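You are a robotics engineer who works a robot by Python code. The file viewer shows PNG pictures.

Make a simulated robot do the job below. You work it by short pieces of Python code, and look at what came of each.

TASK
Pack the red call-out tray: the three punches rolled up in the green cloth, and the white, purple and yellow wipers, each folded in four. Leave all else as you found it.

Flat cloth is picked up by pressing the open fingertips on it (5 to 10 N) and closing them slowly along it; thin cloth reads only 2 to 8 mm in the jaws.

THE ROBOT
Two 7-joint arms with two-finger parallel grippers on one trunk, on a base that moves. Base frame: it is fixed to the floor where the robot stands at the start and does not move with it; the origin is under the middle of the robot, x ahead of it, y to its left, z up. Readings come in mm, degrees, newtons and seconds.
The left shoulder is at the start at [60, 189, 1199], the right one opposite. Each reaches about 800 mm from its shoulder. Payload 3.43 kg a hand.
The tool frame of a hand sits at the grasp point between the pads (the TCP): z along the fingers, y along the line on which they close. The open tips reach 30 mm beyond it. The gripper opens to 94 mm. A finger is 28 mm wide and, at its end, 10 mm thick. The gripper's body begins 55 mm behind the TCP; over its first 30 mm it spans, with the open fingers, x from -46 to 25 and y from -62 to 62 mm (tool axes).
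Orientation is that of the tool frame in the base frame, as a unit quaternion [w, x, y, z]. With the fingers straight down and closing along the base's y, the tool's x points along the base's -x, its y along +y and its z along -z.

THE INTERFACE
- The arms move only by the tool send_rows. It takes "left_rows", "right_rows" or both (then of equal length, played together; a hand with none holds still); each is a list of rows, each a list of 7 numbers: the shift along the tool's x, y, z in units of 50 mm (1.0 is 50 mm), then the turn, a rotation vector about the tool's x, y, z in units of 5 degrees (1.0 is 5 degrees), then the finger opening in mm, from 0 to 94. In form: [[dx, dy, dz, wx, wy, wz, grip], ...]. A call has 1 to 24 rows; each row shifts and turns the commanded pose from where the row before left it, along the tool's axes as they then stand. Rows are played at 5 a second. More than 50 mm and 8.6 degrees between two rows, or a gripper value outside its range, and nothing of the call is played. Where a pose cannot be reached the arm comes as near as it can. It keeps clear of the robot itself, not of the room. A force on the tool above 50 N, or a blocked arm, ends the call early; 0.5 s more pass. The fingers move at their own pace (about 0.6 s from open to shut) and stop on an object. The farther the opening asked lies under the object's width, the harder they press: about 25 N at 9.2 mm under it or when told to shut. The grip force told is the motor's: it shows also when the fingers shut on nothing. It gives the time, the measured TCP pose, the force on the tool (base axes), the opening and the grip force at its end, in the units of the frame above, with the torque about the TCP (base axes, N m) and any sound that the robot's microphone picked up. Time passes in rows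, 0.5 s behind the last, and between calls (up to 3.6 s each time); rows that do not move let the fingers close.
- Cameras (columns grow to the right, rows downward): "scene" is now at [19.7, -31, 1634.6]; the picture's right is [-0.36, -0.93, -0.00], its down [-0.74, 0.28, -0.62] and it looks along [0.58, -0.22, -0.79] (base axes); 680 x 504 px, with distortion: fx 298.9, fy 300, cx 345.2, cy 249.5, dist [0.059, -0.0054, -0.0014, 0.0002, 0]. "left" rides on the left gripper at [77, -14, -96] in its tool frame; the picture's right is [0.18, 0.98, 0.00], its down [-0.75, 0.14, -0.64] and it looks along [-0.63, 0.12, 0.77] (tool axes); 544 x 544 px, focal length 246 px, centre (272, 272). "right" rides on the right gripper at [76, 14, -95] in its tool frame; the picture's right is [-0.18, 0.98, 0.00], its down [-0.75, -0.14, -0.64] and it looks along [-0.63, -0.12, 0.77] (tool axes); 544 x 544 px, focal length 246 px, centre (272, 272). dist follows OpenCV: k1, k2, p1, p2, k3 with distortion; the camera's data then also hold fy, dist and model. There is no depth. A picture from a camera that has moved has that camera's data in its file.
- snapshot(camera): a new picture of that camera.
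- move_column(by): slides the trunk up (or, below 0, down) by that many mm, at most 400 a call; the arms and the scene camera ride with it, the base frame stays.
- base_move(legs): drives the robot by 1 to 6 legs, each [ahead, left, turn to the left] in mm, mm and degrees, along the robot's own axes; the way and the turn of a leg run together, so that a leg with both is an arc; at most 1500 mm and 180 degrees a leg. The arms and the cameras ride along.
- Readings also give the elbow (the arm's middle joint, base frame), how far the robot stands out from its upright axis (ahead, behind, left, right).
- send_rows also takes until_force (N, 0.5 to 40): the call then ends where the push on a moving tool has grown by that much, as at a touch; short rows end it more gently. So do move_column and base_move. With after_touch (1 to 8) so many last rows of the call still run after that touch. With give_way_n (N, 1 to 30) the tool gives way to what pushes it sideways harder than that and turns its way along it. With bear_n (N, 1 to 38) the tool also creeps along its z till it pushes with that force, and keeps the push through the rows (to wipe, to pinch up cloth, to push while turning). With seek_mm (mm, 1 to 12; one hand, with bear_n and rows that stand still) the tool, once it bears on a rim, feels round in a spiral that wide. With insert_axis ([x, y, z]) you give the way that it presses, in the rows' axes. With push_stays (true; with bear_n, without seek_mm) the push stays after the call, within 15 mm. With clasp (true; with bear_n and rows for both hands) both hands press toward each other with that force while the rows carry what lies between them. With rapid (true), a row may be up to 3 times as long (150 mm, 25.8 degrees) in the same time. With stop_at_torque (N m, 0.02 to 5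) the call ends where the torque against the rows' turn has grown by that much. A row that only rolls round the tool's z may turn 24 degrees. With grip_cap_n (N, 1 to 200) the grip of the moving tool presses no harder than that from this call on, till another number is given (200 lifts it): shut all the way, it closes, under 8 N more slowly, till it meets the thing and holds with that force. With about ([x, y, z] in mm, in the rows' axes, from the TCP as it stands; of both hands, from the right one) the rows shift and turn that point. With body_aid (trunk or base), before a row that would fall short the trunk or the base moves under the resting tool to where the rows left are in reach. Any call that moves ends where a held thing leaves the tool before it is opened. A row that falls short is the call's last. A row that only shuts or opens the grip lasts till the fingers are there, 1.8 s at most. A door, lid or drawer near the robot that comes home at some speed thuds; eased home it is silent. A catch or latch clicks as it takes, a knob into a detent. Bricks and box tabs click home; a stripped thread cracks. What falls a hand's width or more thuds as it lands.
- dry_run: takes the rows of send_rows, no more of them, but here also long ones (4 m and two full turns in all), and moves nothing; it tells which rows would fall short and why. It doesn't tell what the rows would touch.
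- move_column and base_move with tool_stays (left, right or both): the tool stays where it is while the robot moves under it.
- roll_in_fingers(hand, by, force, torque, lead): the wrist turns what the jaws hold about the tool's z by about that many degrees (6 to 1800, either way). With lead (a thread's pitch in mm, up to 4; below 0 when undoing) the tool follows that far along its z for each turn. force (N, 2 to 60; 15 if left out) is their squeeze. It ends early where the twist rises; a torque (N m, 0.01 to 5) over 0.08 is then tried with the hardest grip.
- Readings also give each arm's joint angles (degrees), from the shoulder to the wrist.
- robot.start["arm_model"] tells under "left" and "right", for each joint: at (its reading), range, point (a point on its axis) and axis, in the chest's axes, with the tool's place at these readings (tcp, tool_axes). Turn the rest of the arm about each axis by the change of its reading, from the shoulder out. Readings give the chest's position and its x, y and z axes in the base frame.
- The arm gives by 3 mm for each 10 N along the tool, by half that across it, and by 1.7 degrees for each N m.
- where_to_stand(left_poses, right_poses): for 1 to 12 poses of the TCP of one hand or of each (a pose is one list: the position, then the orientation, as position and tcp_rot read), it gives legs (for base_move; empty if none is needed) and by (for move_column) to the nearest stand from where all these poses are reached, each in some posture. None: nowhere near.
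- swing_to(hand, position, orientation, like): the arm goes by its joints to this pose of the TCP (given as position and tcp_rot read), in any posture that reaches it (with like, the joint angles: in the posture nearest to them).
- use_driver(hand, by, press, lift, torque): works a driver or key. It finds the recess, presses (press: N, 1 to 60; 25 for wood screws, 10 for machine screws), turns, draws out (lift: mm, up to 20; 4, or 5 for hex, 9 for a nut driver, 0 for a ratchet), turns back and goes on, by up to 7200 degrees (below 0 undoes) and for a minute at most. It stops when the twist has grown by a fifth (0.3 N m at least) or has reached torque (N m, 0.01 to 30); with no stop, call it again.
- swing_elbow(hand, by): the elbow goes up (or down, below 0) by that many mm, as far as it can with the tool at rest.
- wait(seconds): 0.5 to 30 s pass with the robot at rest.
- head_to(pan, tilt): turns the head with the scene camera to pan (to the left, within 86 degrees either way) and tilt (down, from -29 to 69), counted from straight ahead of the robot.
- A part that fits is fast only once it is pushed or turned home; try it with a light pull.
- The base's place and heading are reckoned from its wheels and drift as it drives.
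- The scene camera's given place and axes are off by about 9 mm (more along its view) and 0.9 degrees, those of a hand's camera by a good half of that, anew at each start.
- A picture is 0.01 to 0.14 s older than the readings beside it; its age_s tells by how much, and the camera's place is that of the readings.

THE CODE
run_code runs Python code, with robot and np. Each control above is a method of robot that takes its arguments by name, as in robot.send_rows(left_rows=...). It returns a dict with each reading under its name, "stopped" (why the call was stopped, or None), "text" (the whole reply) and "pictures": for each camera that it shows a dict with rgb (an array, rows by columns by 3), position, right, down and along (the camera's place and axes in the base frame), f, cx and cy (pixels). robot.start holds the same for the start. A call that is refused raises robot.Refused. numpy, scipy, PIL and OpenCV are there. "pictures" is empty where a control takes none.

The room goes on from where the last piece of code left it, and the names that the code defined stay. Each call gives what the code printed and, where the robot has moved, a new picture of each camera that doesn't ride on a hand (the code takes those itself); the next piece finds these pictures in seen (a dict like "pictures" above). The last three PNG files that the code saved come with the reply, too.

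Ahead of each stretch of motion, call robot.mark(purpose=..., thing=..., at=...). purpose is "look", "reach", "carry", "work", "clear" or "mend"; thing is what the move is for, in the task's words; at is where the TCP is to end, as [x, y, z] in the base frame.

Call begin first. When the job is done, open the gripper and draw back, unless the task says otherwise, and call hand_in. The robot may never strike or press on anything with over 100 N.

Request:
begin()

```text
The code runs in /workdir/runs/start0.
time: 0.0
left_position: [408.7, 54.7, 1037.4]
left_tcp_rot: [-0.004, -0.003, 1.0, 0.003]
left_ft_force: [0.0, 0.0, 0.0]
left_torque: [0.0, 0.0, 0.0]
left_gripper_width: 93.9
left_grasp_force: 0.0
left_joint angles: [-21.1, 22.4, 17.7, 104.6, -0.3, 35.7, 21.7]
left_elbow: [236.8, 121.1, 1444.1]
right_position: [328.5, -309.4, 968.7]
right_tcp_rot: [-0.004, 0.0, 1.0, 0.0]
right_ft_force: [0.0, 0.0, 0.0]
right_torque: [0.0, 0.0, 0.0]
right_gripper_width: 93.9
right_grasp_force: 0.0
right_joint angles: [24.1, 5.0, 51.6, 102.5, -0.5, 21.3, -23.6]
right_elbow: [211.1, -255.9, 1414.9]
trunk travel left (down, up): [-771.0, 219.0]
robot x, y, heading: [-1.8, -2.6, 0.1]
stands out: [460.0, 230.0, 270.0, 370.0]
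chest position: [1.4, -0.9, 1198.0]
chest axes: [[1.0, 0.0, -0.0013], [0.0, 1.0, 0.0007], [0.0013, -0.0007, 1.0]]
head pan, tilt: [-21.0, 51.9]
at 0 s; pictures: scene
```

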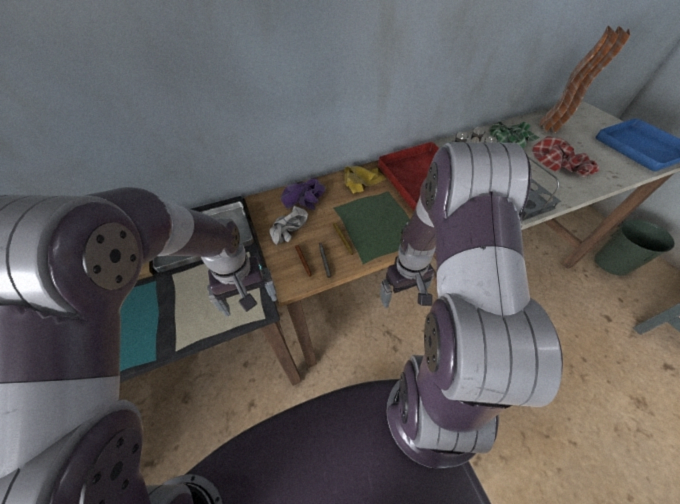

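```python
import numpy as np, cv2, json
from PIL import Image
print(robot.start.keys())
for k,v in robot.start.items():
    if k not in('pictures',): print(k, v)
p=robot.start['pictures']
for c in p:
    print(c,{k:v for k,v in p[c].items() if k!='rgb'})
def save(img,name,s=1,crop=None):
    im=Image.fromarray(np.asarray(img).astype(np.uint8))
    if crop: im=im.crop(crop)
    im=im.resize((int(im.width*s),int(im.height*s)),Image.LANCZOS); im.save(name)
save(p['scene']['rgb'],'a.png',4,(230,120,500,320))
L=robot.snapshot(camera='left'); R=robot.snapshot(camera='right')
print(L.keys())
save(L['pictures']['left']['rgb'],'l.png',2);save(R['pictures']['right']['rgb'],'r.png',2)
print([m for m in dir(robot) if not m.startswith('_')])
```

```text
dict_keys(['stopped', 'text', 'time', 'left_position', 'left_tcp_rot', 'left_ft_force', 'left_torque', 'left_gripper_width', 'left_grasp_force', 'left_joint angles', 'left_elbow', 'right_position', 'right_tcp_rot', 'right_ft_force', 'right_torque', 'right_gripper_width', 'right_grasp_force', 'right_joint angles', 'right_elbow', 'trunk travel left (down, up)', 'robot x, y, heading', 'stands out', 'chest position', 'chest axes', 'head pan, tilt', 'pictures', 'arm_model'])
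stopped None
text time: 0.0
left_position: [408.7, 54.7, 1037.4]
left_tcp_rot: [-0.004, -0.003, 1.0, 0.003]
left_ft_force: [0.0, 0.0, 0.0]
left_torque: [0.0, 0.0, 0.0]
left_gripper_width: 93.9
left_grasp_force: 0.0
left_joint angles: [-21.1, 22.4, 17.7, 104.6, -0.3, 35.7, 21.7]
left_elbow: [236.8, 121.1, 1444.1]
right_position: [328.5, -309.4, 968.7]
right_tcp_rot: [-0.004, 0.0, 1.0, 0.0]
right_ft_force: [0.0, 0.0, 0.0]
right_torque: [0.0, 0.0, 0.0]
right_gripper_width: 93.9
right_grasp_force: 0.0
right_joint angles: [24.1, 5.0, 51.6, 102.5, -0.5, 21.3, -23.6]
right_elbow: [211.1, -255.9, 1414.9]
trunk travel left (down, up): [-771.0, 219.0]
robot x, y, heading: [-1.8, -2.6, 0.1]
stands out: [460.0, 230.0, 270.0, 370.0]
chest position: [1.4, -0.9, 1198.0]
chest axes: [[1.0, 0.0, -0.0013], [0.0, 1.0, 0.0007], [0.0013, -0.0007, 1.0]]
head pan, tilt: [-21.0, 51.9]
time 0.0
left_position [408.7, 54.7, 1037.4]
left_tcp_rot [-0.004, -0.003, 1.0, 0.003]
left_ft_force [0.0, 0.0, 0.0]
left_torque [0.0, 0.0, 0.0]
left_gripper_width 93.9
left_grasp_force 0.0
left_joint angles [-21.1, 22.4, 17.7, 104.6, -0.3, 35.7, 21.7]
left_elbow [236.8, 121.1, 1444.1]
right_position [328.5, -309.4, 968.7]
right_tcp_rot [-0.004, 0.0, 1.0, 0.0]
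right_ft_force [0.0, 0.0, 0.0]
right_torque [0.0, 0.0, 0.0]
right_gripper_width 93.9
right_grasp_force 0.0
right_joint angles [24.1, 5.0, 51.6, 102.5, -0.5, 21.3, -23.6]
right_elbow [211.1, -255.9, 1414.9]
trunk travel left (down, up) [-771.0, 219.0]
robot x, y, heading [-1.8, -2.6, 0.1]
stands out [460.0, 230.0, 270.0, 370.0]
chest position [1.4, -0.9, 1198.0]
chest axes [[1.0, 0.0, -0.0013], [0.0, 1.0, 0.0007], [0.0013, -0.0007, 1.0]]
head pan, tilt [-21.0, 51.9]
arm_model {'left': {'at': [-21.12, 22.43, 17.74, 104.61, -0.33, 35.71, 21.66], 'range': [[-129.0, 129.0], [-18.0, 155.0], [-26.0, 95.0], [2.0, 147.0], [-164.0, 164.0], [-115.0, 55.0], [-172.0, 172.0]], 'point': [[58.6, 189.7, -99.7], [58.4, 189.7, 0.3], [114.7, 168.0, 147.2], [234.9, 121.6, 246.3], [307.9, 93.4, 195.7], [407.1, 55.0, 45.6], [406.7, 55.4, -24.4]], 'axis': [[-0.0013, 0.0007, 1.0], [0.3604, 0.9328, -0.0002], [0.3604, 0.9328, -0.0002], [0.3604, 0.9328, -0.0002], [-0.539, 0.2085, 0.8161], [0.3648, 0.9311, 0.0031], [0.0054, -0.0055, 1.0]], 'slides': [False, False, False, False, False, False, False], 'tcp': [406.0, 56.2, -159.4], 'tool_axes': [[-1.0, -0.0046, 0.0053], [-0.0046, 1.0, 0.0055], [-0.0054, 0.0055, -1.0]]}, 'right': {'at': [24.06, 4.95, 51.59, 102.55, -0.48, 21.29, -23.64], 'range': [[-129.0, 129.0], [-18.0, 155.0], [-26.0, 95.0], [2.0, 147.0], [-164.0, 164.0], [-115.0, 55.0], [-172.0, 172.0]], 'point': [[58.6, -188.0, -99.4], [58.4, -187.9, 0.6], [70.7, -193.4, 158.8], [209.1, -255.2, 217.6], [266.9, -281.0, 149.3], [327.1, -307.9, -22.5], [326.7, -308.0, -92.5]], 'axis': [[0.0013, -0.0007, -1.0], [0.4077, 0.9131, -0.0001], [0.4077, 0.9131, -0.0001], [0.4077, 0.9131, -0.0001], [0.3271, -0.1462, -0.9336], [0.4006, 0.9163, -0.0031], [-0.006, -0.0008, -1.0]], 'slides': [False, False, False,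 False, False, False, False], 'tcp': [325.9, -308.1, -227.5], 'tool_axes': [[-1.0, -0.0004, 0.006], [-0.0004, 1.0, -0.0008], [-0.006, -0.0008, -1.0]]}}
scene {'position': array([  19.7,  -31. , 1634.6]), 'right': array([-3.578e-01, -9.338e-01, -2.000e-04]), 'down': array([-0.7355,  0.282 , -0.616 ]), 'along': array([ 0.5753, -0.2203, -0.7877]), 'f': 298.9, 'cx': 345.2, 'cy': 249.5, 'fy': 300.0, 'dist': array([ 0.059 , -0.0054, -0.0014,  0.0002,  0.    ]), 'model': 'radial', 'age_s': 0.03}
right {'position': array([ 252.8, -295.5, 1064.7]), 'right': array([ 0.1835,  0.983 , -0.002 ]), 'down': array([ 0.7592, -0.1405,  0.6354]), 'along': array([ 0.6243, -0.1181, -0.7722]), 'f': 246.2, 'cx': 272.0, 'cy': 272.0, 'age_s': 0.04}
left {'position': array([ 333.5,   39. , 1132.3]), 'right': array([-0.1888,  0.982 ,  0.0072]), 'down': array([0.7581, 0.1411, 0.6367]), 'along': array([ 0.6241,  0.1257, -0.7711]), 'f': 246.2, 'cx': 272.0, 'cy': 272.0, 'age_s': 0.022}
dict_keys(['stopped', 'text', 'taken', 'pictures'])
['Refused', 'start']
at 0 s; pictures: a.png, l.png, r.png
```

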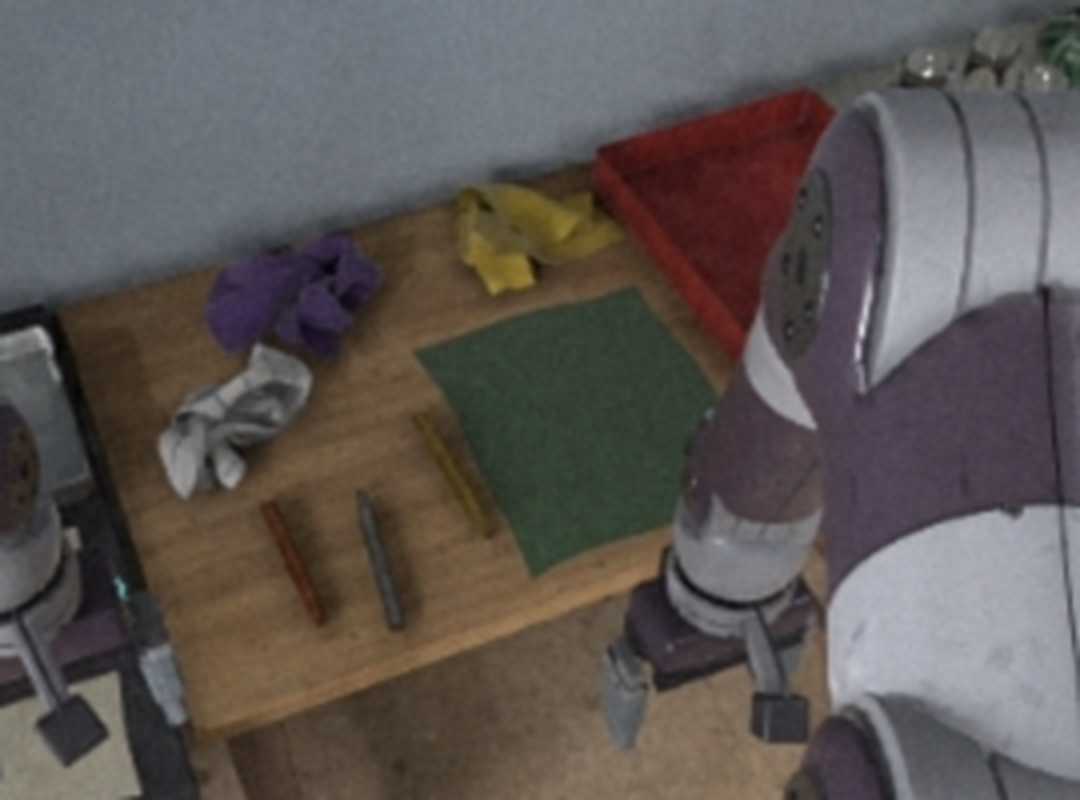

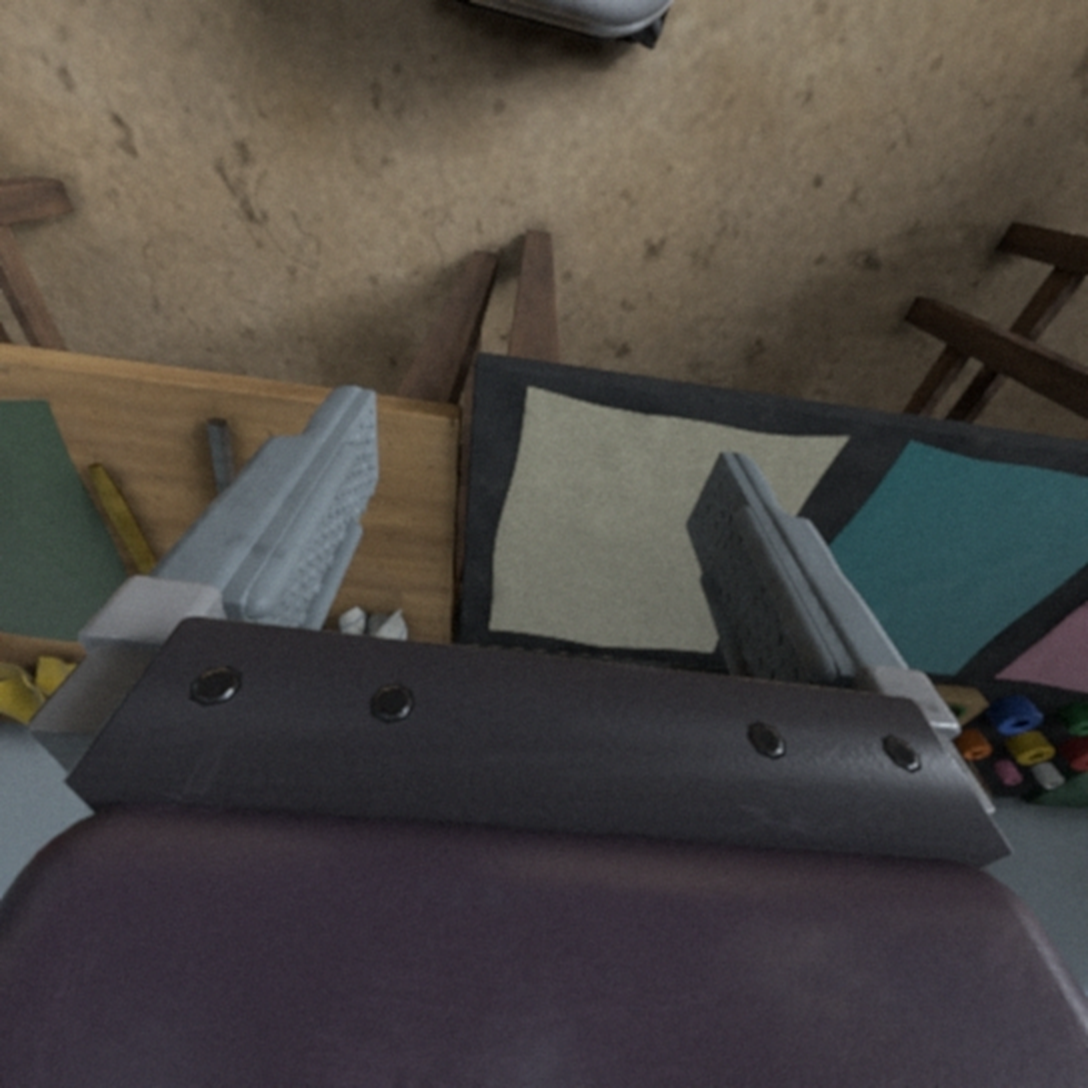

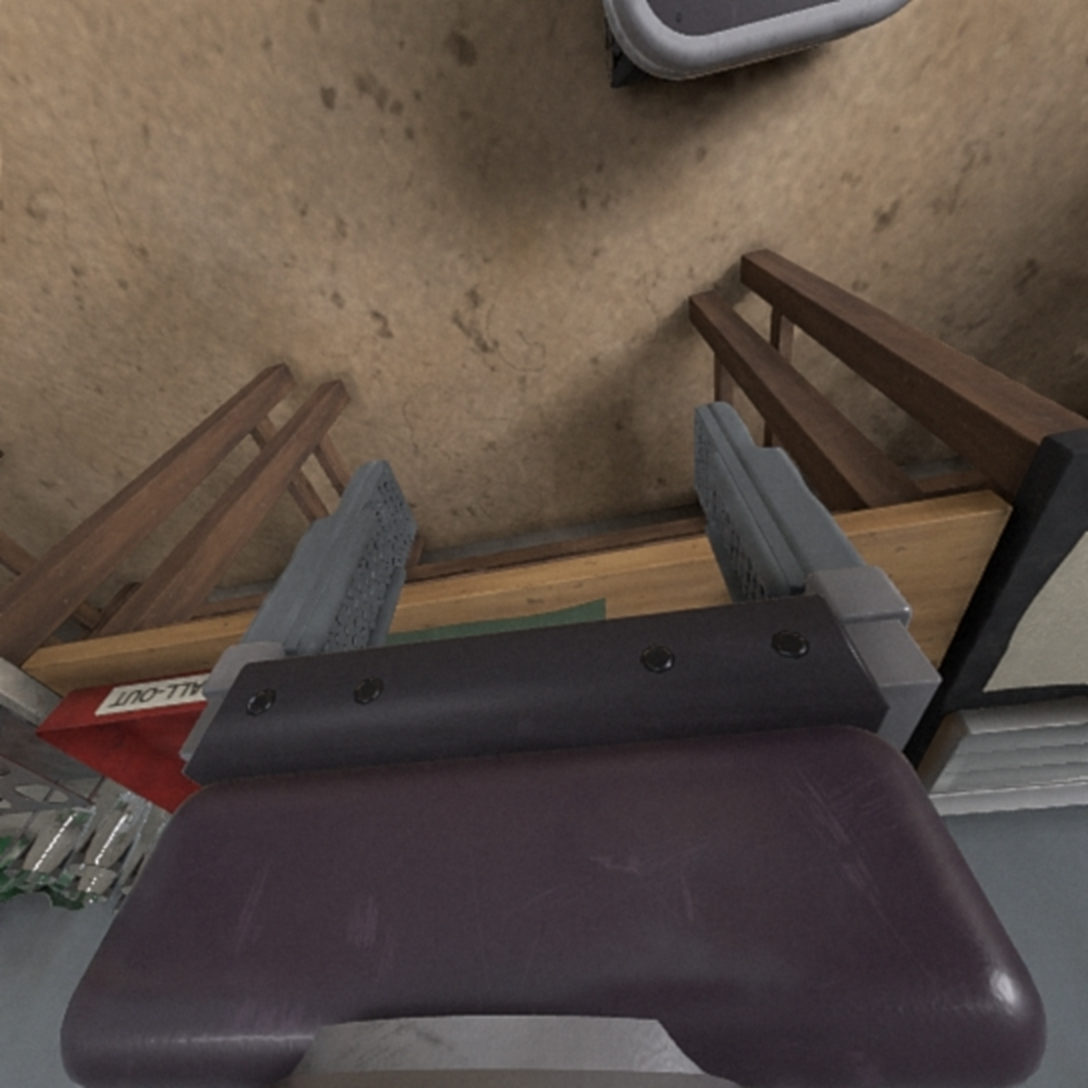

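```python
from scipy.spatial.transform import Rotation as Rot
def Kd(c):
    K=np.array([[c['f'],0,c['cx']],[0,c.get('fy',c['f']),c['cy']],[0,0,1.]])
    d=np.array(c.get('dist',[0,0,0,0,0]),float)
    return K,d
def Rc(c): return np.array([c['right'],c['down'],c['along']],float)
def ray(c,u,v):
    K,d=Kd(c); x=cv2.undistortPoints(np.array([[[u,v]]],float),K,d)[0,0]
    r=Rc(c).T@np.array([x[0],x[1],1.]); return np.array(c['position'],float),r/np.linalg.norm(r)
def onz(c,u,v,z):
    o,r=ray(c,u,v); return o+r*(z-o[2])/r[2]
def proj(c,P):
    K,d=Kd(c); P=np.atleast_2d(np.array(P,float)); X=(P-np.array(c['position']))@Rc(c).T
    return cv2.projectPoints(X,np.zeros(3),np.zeros(3),K,d)[0][:,0]
def tri(obs):
    A=np.zeros((3,3));b=np.zeros(3)
    for c,u,v in obs:
        o,r=ray(c,u,v);M=np.eye(3)-np.outer(r,r);A+=M;b+=M@o
    X=np.linalg.solve(A,b)
    return X.round(1),[round(float(np.linalg.norm(np.cross(X-ray(c,u,v)[0],ray(c,u,v)[1]))),1) for c,u,v in obs]
S0=p['scene'];L0=L['pictures']['left'];R0=R['pictures']['right']
print(tri([(S0,363.5,263.7),(L0,24,200.5),(R0,302.5,299.5)]))
print(tri([(L0,24,200.5),(R0,302.5,299.5)]))
print('table corner',tri([(S0,230+197/4,120+730/4),(L0,229,203),(R0,504,255)]))
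print('gray punch',tri([(S0,230+396/4,120+628/4),(L0,108,210.5)]))
print('brass punch',tri([(S0,230+488/4,120+536/4),(L0,48,233)]))
print('dark table corner',tri([(L0,239,177),(R0,522,219)]))
```

```text
(array([ 561.2, -304.1,  771.2]), [7.5, 4.5, 3.8])
(array([ 556.8, -300.2,  772. ]), [1.0, 1.0])
table corner (array([518. ,   2.8, 767.3]), [8.0, 12.8, 5.1])
gray punch (array([ 550.9, -176.6,  777. ]), [3.8, 3.8])
brass punch (array([ 617.2, -288. ,  770.7]), [4.4, 4.4])
dark table corner (array([469.9,  15.4, 753.5]), [3.5, 3.5])
at 0 s; pictures: none, as the robot has not moved
```

```python
def topdown(c,z,x0,x1,y0,y1,s=1.0,name=None,grid=50,pts=None):
    # picture: up = +x, left = +y
    H=int((x1-x0)*s);W=int((y1-y0)*s)
    xs=x1-(np.arange(H)+.5)/s; ys=y1-(np.arange(W)+.5)/s
    X,Y=np.meshgrid(xs,ys,indexing='ij')
    P=np.stack([X,Y,np.full_like(X,z)],-1).reshape(-1,3)
    Q=(P-np.array(c['position']))@Rc(c).T
    K,d=Kd(c); x=Q[:,0]/Q[:,2];y=Q[:,1]/Q[:,2];r2=x*x+y*y
    k=1+d[0]*r2+d[1]*r2*r2+d[4]*r2**3
    xd=x*k+2*d[2]*x*y+d[3]*(r2+2*x*x); yd=y*k+d[2]*(r2+2*y*y)+2*d[3]*x*y
    u=(K[0,0]*xd+K[0,2]);v=(K[1,1]*yd+K[1,2]); u[Q[:,2]<=0]=-10
    im=cv2.remap(np.ascontiguousarray(c['rgb']).astype(np.uint8),u.reshape(H,W).astype(np.float32),v.reshape(H,W).astype(np.float32),cv2.INTER_CUBIC)
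    raw=im.copy()
    if grid:
        ov=im.copy()
        for gx in range(int(np.ceil(x0/grid))*grid,int(x1)+1,grid):
            r=int((x1-gx)*s); cv2.line(ov,(0,r),(W,r),(255,255,255),1)
        for gy in range(int(np.ceil(y0/grid))*grid,int(y1)+1,grid):
            r=int((y1-gy)*s); cv2.line(ov,(r,0),(r,H),(255,255,255),1)
        im=cv2.addWeighted(im,.8,ov,.2,0)
        for gx in range(int(np.ceil(x0/grid))*grid,int(x1)+1,grid):
            cv2.putText(im,str(gx),(2,int((x1-gx)*s)-2),0,.42,(0,255,255),1)
        for gy in range(int(np.ceil(y0/grid))*grid,int(y1)+1,grid):
            cv2.putText(im,str(gy),(int((y1-gy)*s)+2,12),0,.42,(0,255,255),1)
    if pts is not None:
        for q in pts: cv2.drawMarker(im,(int((y1-q[1])*s),int((x1-q[0])*s)),(255,0,255),cv2.MARKER_CROSS,12,1)
    if name: Image.fromarray(im).save(name)
    return raw
topdown(S0,770,400,1100,-1000,200,1.2,'a.png')
topdown(L0,770,400,1100,-600,600,1.2,'b.png')
save(S0['rgb'],'c.png',2)
```

```text
at 0 s; pictures: a.png, b.png, c.png
```

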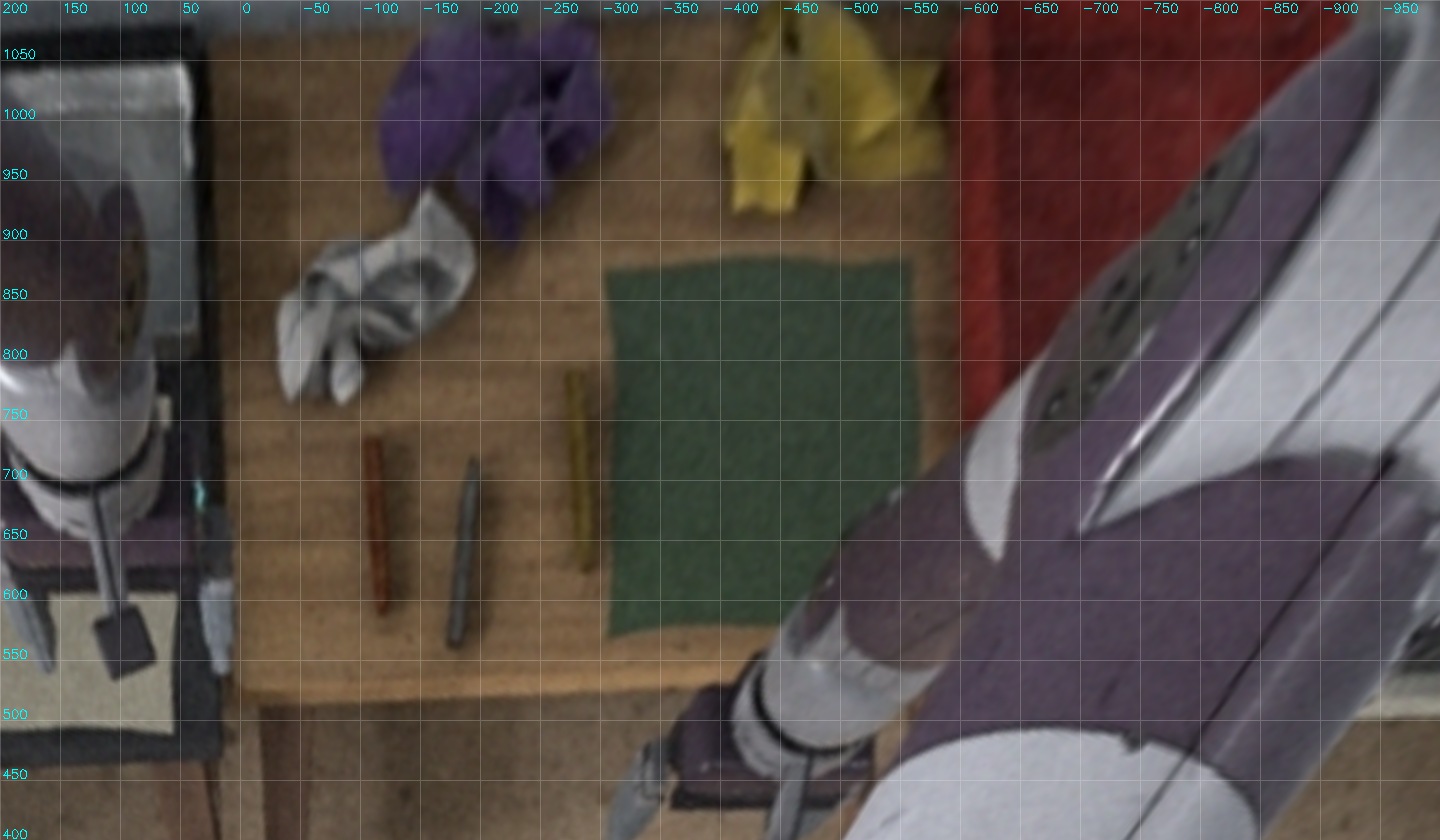

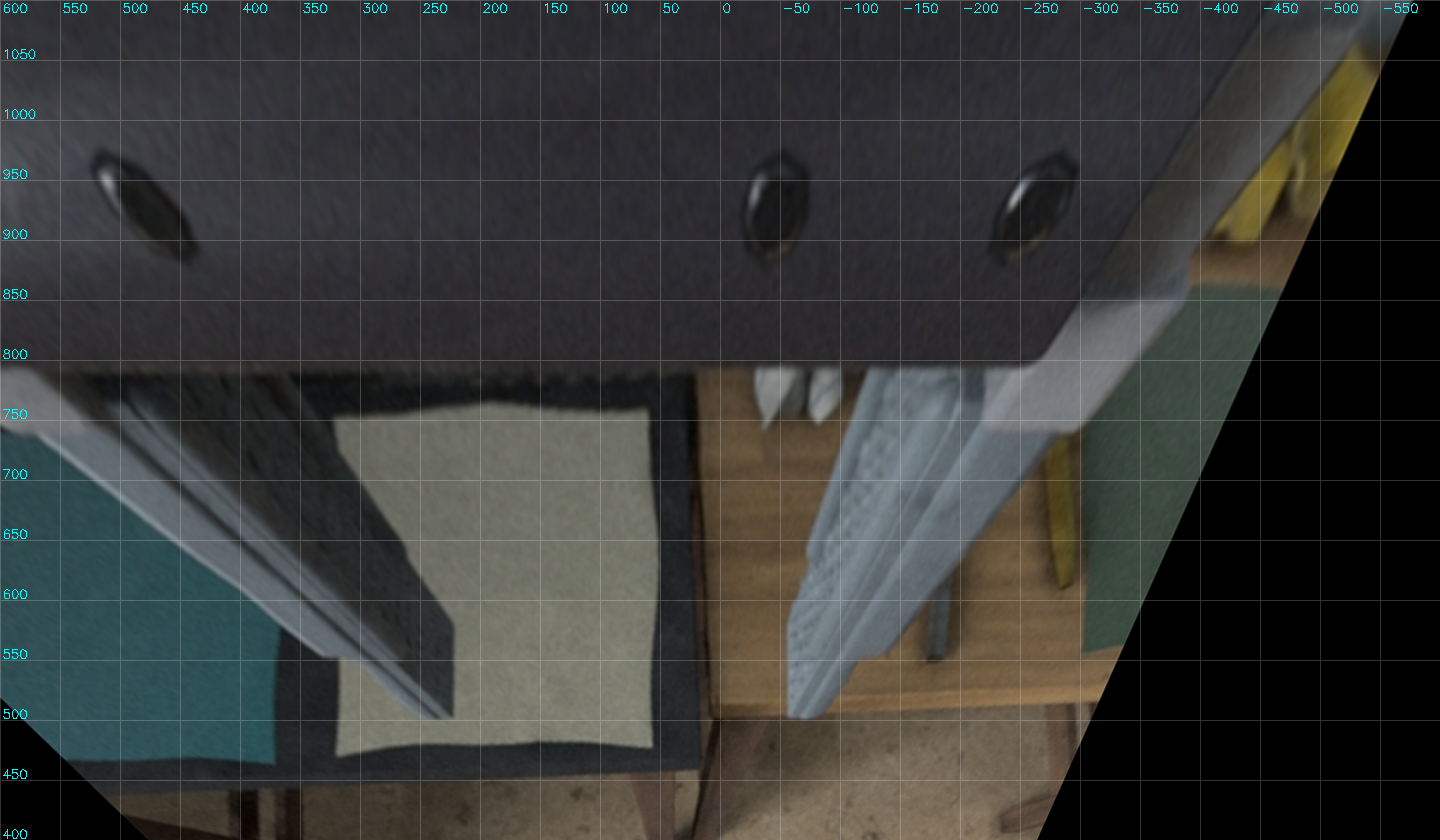

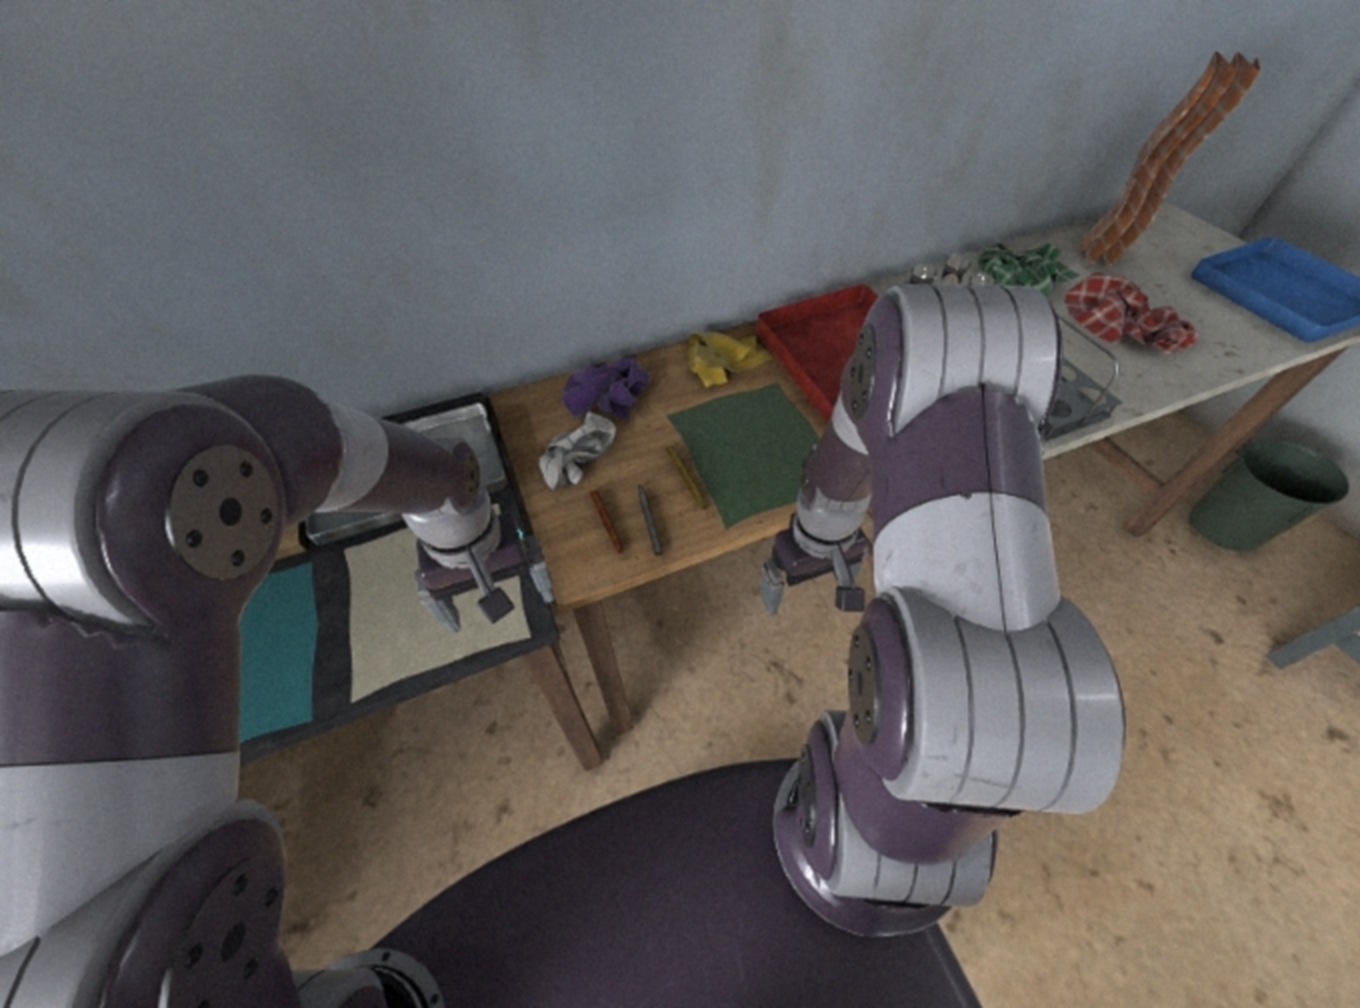

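```python
for z in (0,100,200): print(z,onz(R0,308,42,z).round(),onz(R0,335,38,z).round(),onz(L0,325,22,z).round(),onz(L0,300,18,z).round())
print(tri([(R0,308,42),(L0,326,23)]))
print('legs',onz(R0,347,150,0).round(),onz(R0,168,191,0).round(),onz(R0,377,127,0).round(),onz(R0,140,183,0).round())
print('tray near right top',onz(R0,19,367,830).round(),onz(R0,36,345,772).round(), 'table near right',onz(R0,11,333,770).round())
for u,v in [(230+598/4,120+152/4),(230+808/4,120+90/4)]: print(onz(S0,u,v,830).round())
q=[0,0,1,0]
print(robot.where_to_stand(left_poses=[[650,-112,800]+q,[830,-110,800]+q,[700,-400,800]+q],right_poses=[[600,-500,800]+q,[850,-740,830]+q,[850,-430,800]+q]))
print(robot.where_to_stand(left_poses=[[650,-112,800]+q,[980,-210,800]+q,[560,-300,800]+q],right_poses=[[560,-500,800]+q,[950,-740,830]+q,[990,-490,800]+q]))
```

```text
0 [ 208. -173.    0.] [214. -89.   0.] [184. 194.   0.] [191. 112.   0.]
100 [ 212. -185.  100.] [ 218. -108.  100.] [198. 180. 100.] [204. 105. 100.]
200 [ 216. -196.  200.] [ 221. -128.  200.] [211. 167. 200.] [216.  99. 200.]
(array([ 311.3, -155.9, 1316.7]), [174.3, 174.3])
legs [550. -50.   0.] [ 575. -824.    0.] [490.  61.   0.] [ 520. -928.    0.]
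tray near right top [ 579. -824.  830.] [ 592. -850.  772.] table near right [ 550. -870.  770.]
[1033. -582.  830.]
[1050. -858.  830.]
{'stopped': None, 'text': 'legs: [[375.0, -375.0, 0.0]]\nby: 0.0', 'legs': [[375.0, -375.0, 0.0]], 'by': 0.0, 'pictures': {}}
{'stopped': None, 'text': 'legs: [[525.0, -450.0, 0.0], [0.0, 0.0, 15.0]]\nby: 100.0', 'legs': [[525.0, -450.0, 0.0], [0.0, 0.0, 15.0]], 'by': 100.0, 'pictures': {}}
at 0 s; pictures: scene
```

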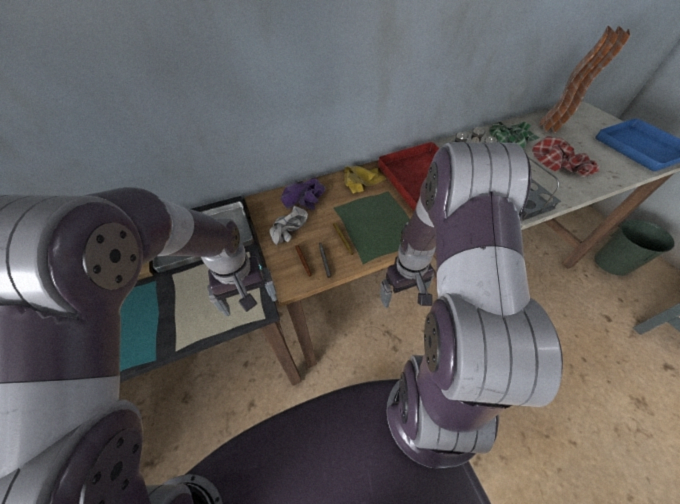

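```python
from scipy.optimize import least_squares
AM=robot.start['arm_model']
def fk(h,q,full=False):
    m=AM[h];R=np.eye(3);t=np.zeros(3);pts=[]
    for i in range(7):
        p_=np.array(m['point'][i]);a=np.array(m['axis'][i]);a=a/np.linalg.norm(a)
        pts.append(R@p_+t)
        Ri=Rot.from_rotvec(a*np.radians(q[i]-m['at'][i])).as_matrix()
        t=R@(p_-Ri@p_)+t;R=R@Ri
    P=R@np.array(m['tcp'])+t; T=R@np.array(m['tool_axes']).T
    return (P,T,np.array(pts)) if full else (P,T)
def ik(h,P,T,q0=None,chest=None):
    m=AM[h];lo,hi=np.array(m['range']).T
    if q0 is None:q0=np.array(m['at'])
    P=np.array(P,float)-chest
    def f(q):
        p_,t_=fk(h,q);return np.r_[p_-P,200*Rot.from_matrix(t_.T@T).as_rotvec(),0.01*(q-q0)]
    r=least_squares(f,np.clip(q0,lo+1.1,hi-1.1),bounds=(lo+1,hi-1),max_nfev=60)
    return r.x.round(1),round(float(np.linalg.norm(r.fun[:6])),1)
D=np.diag([-1.,1,-1])
def ori(yaw=0,tilt=0,roll=0):
    # yaw about base z; tilt>0: fingers point forward (of the yawed frame); roll>0: fingers point to the left
    return Rot.from_euler('z',yaw,degrees=True).as_matrix()@Rot.from_euler('x',roll,degrees=True).as_matrix()@Rot.from_euler('y',-tilt,degrees=True).as_matrix()@D
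print(ori(0,30)[:,2],ori(0,0,30)[:,2])
ch=np.array([0,0,1198.])
for z in (800,900,1050):
  for tilt in (0,25,60,90):
    print(z,tilt,[(x,ik('left',[x,100,z],ori(0,tilt),chest=ch)[1]) for x in (200,250,300,400,500,550,600,650,700,750)])
```

```text
[ 0.5        0.        -0.8660254] [ 0.         0.5       -0.8660254]
800 0 [(200, 0.0), (250, 0.0), (300, 0.0), (400, 0.0), (500, 0.0), (550, 0.0), (600, 0.0), (650, 26.3), (700, 59.7), (750, 95.4)]
800 25 [(200, 0.0), (250, 0.0), (300, 0.0), (400, 0.0), (500, 0.0), (550, 0.0), (600, 0.0), (650, 0.0), (700, 5.6), (750, 44.0)]
800 60 [(200, 0.0), (250, 0.0), (300, 0.0), (400, 0.0), (500, 0.0), (550, 0.0), (600, 0.0), (650, 0.0), (700, 0.0), (750, 5.7)]
800 90 [(200, 0.0), (250, 0.0), (300, 0.0), (400, 0.0), (500, 0.0), (550, 0.0), (600, 0.0), (650, 0.0), (700, 3.0), (750, 35.0)]
900 0 [(200, 0.0), (250, 0.0), (300, 0.0), (400, 0.0), (500, 0.0), (550, 0.0), (600, 0.0), (650, 20.0), (700, 47.4), (750, 78.9)]
900 25 [(200, 0.0), (250, 0.0), (300, 0.0), (400, 0.0), (500, 0.0), (550, 0.0), (600, 0.0), (650, 0.0), (700, 0.0), (750, 21.5)]
900 60 [(200, 0.0), (250, 0.0), (300, 0.0), (400, 0.0), (500, 0.0), (550, 0.0), (600, 0.0), (650, 0.0), (700, 0.0), (750, 0.0)]
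900 90 [(200, 0.0), (250, 0.0), (300, 0.0), (400, 0.0), (500, 0.0), (550, 0.0), (600, 0.0), (650, 0.0), (700, 0.0), (750, 0.0)]
1050 0 [(200, 0.0), (250, 0.0), (300, 0.0), (400, 0.0), (500, 0.0), (550, 0.0), (600, 17.9), (650, 37.5), (700, 59.2), (750, 83.8)]
1050 25 [(200, 23.5), (250, 1.9), (300, 0.1), (400, 0.0), (500, 0.0), (550, 0.0), (600, 0.0), (650, 0.0), (700, 0.0), (750, 14.5)]
1050 60 [(200, 35.1), (250, 0.0), (300, 0.0), (400, 0.0), (500, 0.0), (550, 0.0), (600, 0.0), (650, 0.0), (700, 0.0), (750, 0.0)]
1050 90 [(200, 0.0), (250, 0.0), (300, 0.0), (400, 0.0), (500, 0.0), (550, 0.0), (600, 0.0), (650, 0.0), (700, 0.0), (750, 0.0)]
at 0 s; pictures: none, as the robot has not moved
```

```python
robot.mark(purpose='reach',thing='the punches and the green cloth',at=[690,-345,1037])
r=robot.base_move(legs=[[280,-400,0]])
print(r['text'])
r=robot.head_to(pan=0,tilt=58)
print(r['text'])
def snap(c): return robot.snapshot(camera=c)['pictures'][c]
S1=snap('scene');L1=snap('left');R1=snap('right')
topdown(S1,770,450,1150,-1000,100,1.3,'a.png')
save(L1['rgb'],'l.png',2);save(R1['rgb'],'r.png',2)
```

```text
time: 3.3
left_position: [696.4, -334.1, 1037.1]
left_tcp_rot: [-0.005, 0.0, 1.0, 0.004]
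left_ft_force: [-0.2, 0.2, 0.0]
left_torque: [-0.02, -0.03, 0.0]
left_gripper_width: 93.9
left_grasp_force: 0.1
left_joint angles: [-21.1, 22.5, 17.7, 104.5, -0.4, 35.8, 21.7]
left_elbow: [524.1, -266.9, 1444.1]
right_position: [614.4, -697.6, 968.4]
right_tcp_rot: [-0.005, 0.003, 1.0, 0.001]
right_ft_force: [0.2, -0.3, 0.2]
right_torque: [0.04, 0.03, 0.01]
right_gripper_width: 93.9
right_grasp_force: 0.1
right_joint angles: [24.1, 5.1, 51.5, 102.4, -0.4, 21.4, -23.7]
right_elbow: [496.9, -644.1, 1415.1]
trunk travel left (down, up): [-771.0, 219.0]
robot x, y, heading: [286.9, -386.6, -0.2]
stands out: [460.0, 260.0, 270.0, 370.0]
chest position: [289.0, -387.6, 1198.1]
chest axes: [[1.0, -0.0049, -0.0018], [0.0049, 1.0, 0.0013], [0.0018, -0.0013, 1.0]]
head pan, tilt: [-21.0, 51.9]
time: 4.5
left_position: [695.6, -333.2, 1037.3]
left_tcp_rot: [-0.004, 0.0, 1.0, 0.003]
left_ft_force: [-0.5, 0.1, -0.2]
left_torque: [-0.02, -0.09, 0.0]
left_gripper_width: 93.9
left_grasp_force: 0.0
left_joint angles: [-21.1, 22.5, 17.7, 104.6, -0.4, 35.8, 21.7]
left_elbow: [524.1, -266.9, 1444.1]
right_position: [613.8, -697.2, 969.0]
right_tcp_rot: [-0.005, 0.003, 1.0, 0.001]
right_ft_force: [0.0, -0.5, 0.1]
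right_torque: [0.07, 0.02, 0.0]
right_gripper_width: 93.9
right_grasp_force: 0.0
right_joint angles: [24.1, 5.0, 51.6, 102.5, -0.4, 21.4, -23.7]
right_elbow: [497.0, -643.1, 1415.0]
trunk travel left (down, up): [-771.0, 219.0]
robot x, y, heading: [286.8, -386.6, -0.2]
stands out: [460.0, 260.0, 270.0, 370.0]
chest position: [288.2, -387.0, 1198.1]
chest axes: [[1.0, -0.0049, -0.0013], [0.0049, 1.0, 0.0008], [0.0013, -0.0008, 1.0]]
head pan, tilt: [0.0, 58.0]
at 4 s; pictures: scene, a.png, l.png, r.png
```

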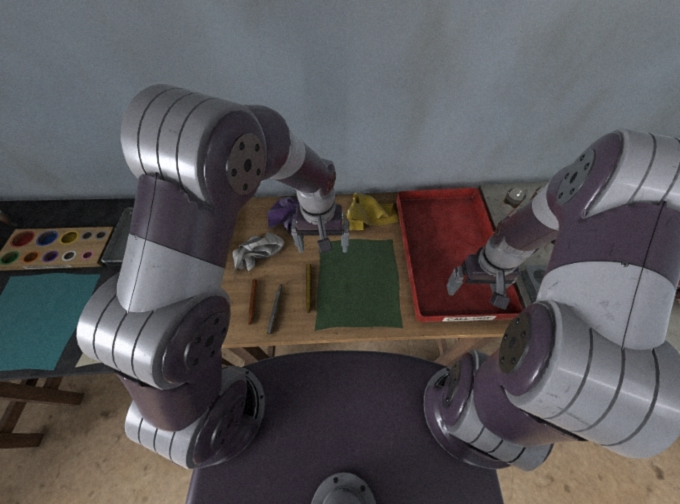

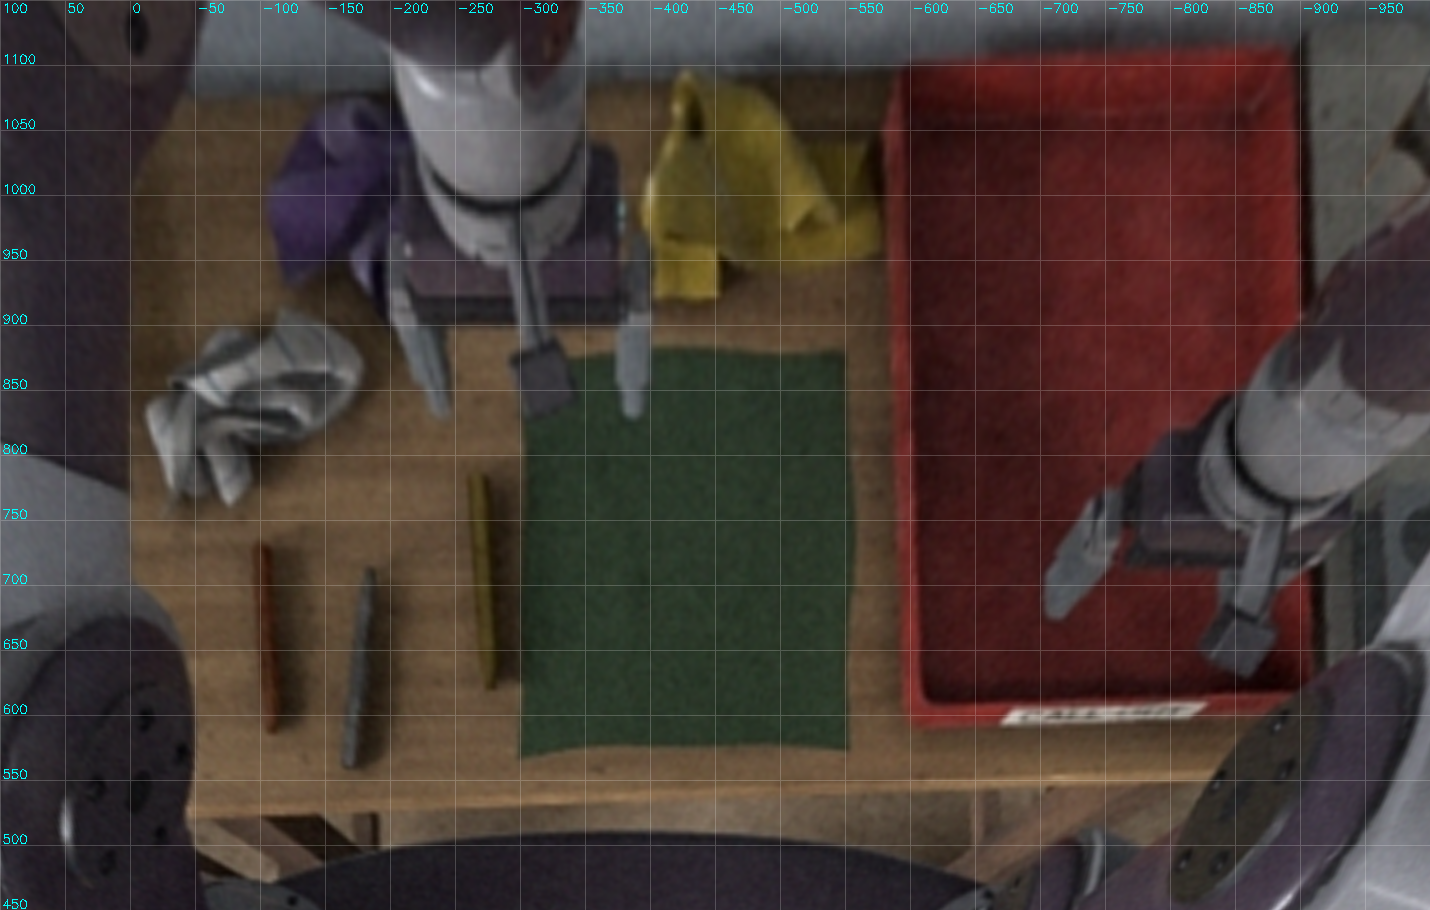

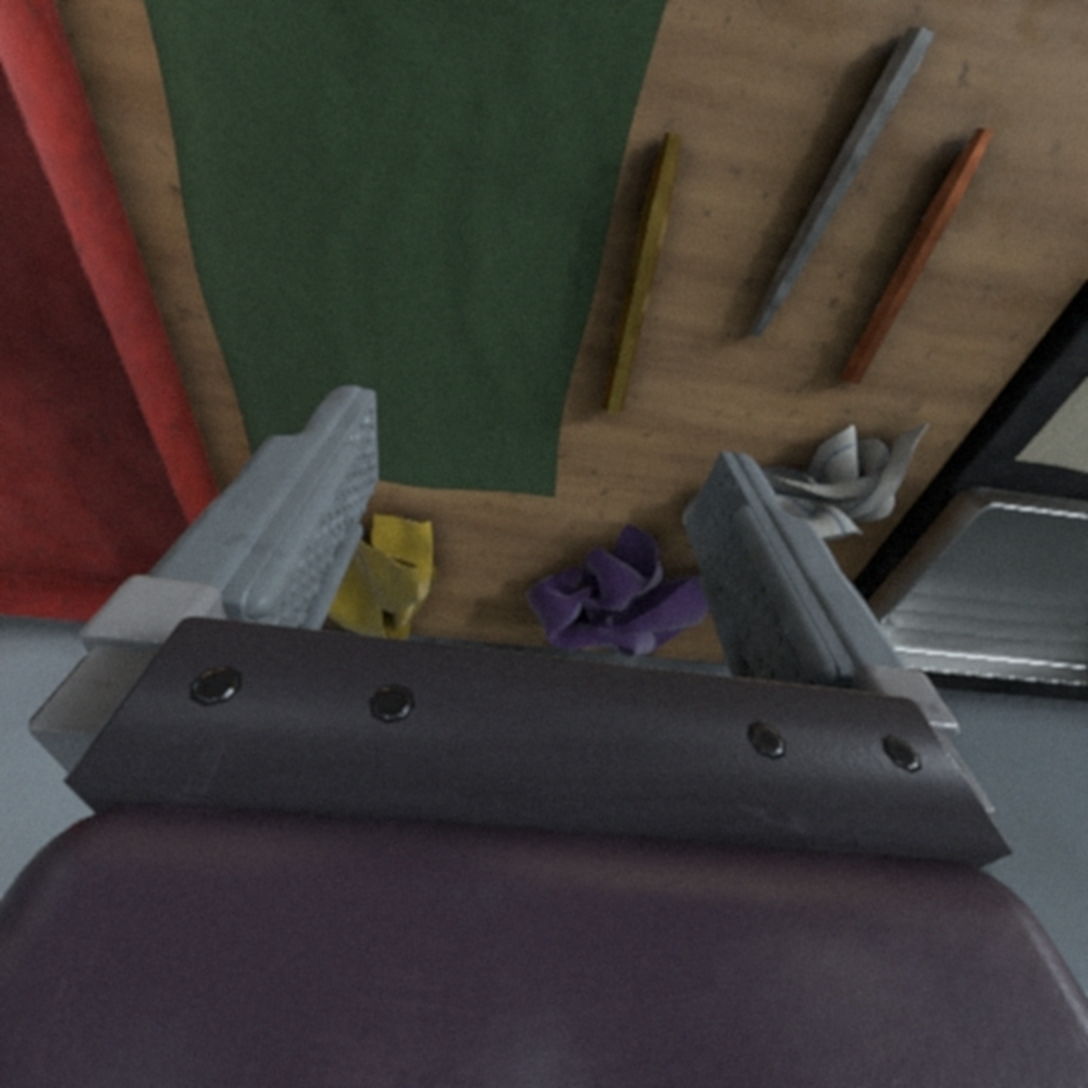

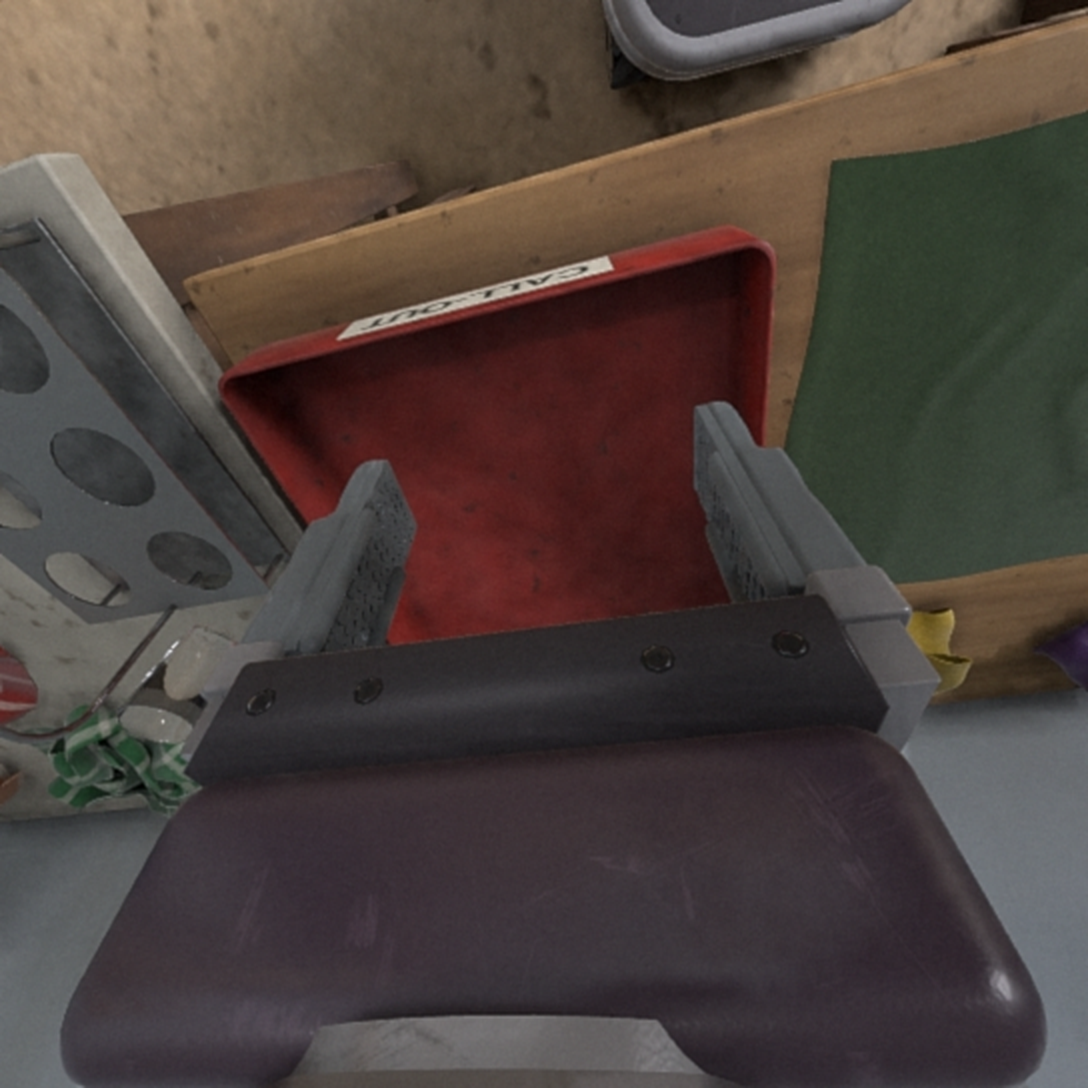

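```python
topdown(L1,772,500,1100,-650,50,1.8,'a.png')
topdown(R1,772,500,1100,-950,-250,1.8,'b.png')
save(S1['rgb'],'c.png',4,(220,170,540,350))
print(tri([(L1,555/2,495/2),(S0,230+416/4,120+352/4)]))
print('tray rim near-left',tri([(R1,771/2,247/2),(S1,420,317)]))
print('tray rim near-right',onz(R1,221/2,382/2,810),onz(R1,221/2,382/2,820),onz(R0,19,367,810),onz(R0,19,367,820))
```

```text
(array([ 836. , -296.6,  803.1]), [0.5, 0.5])
tray rim near-left (array([ 589.1, -595.2,  820.3]), [2.4, 2.4])
tray rim near-right [ 603.05690074 -869.59714353  810.        ] [ 600.51249506 -862.28066085  820.        ] [ 606.33704709 -869.20123342  810.        ] [ 592.45651913 -846.67664633  820.        ]
at 4 s; pictures: a.png, b.png, c.png
```

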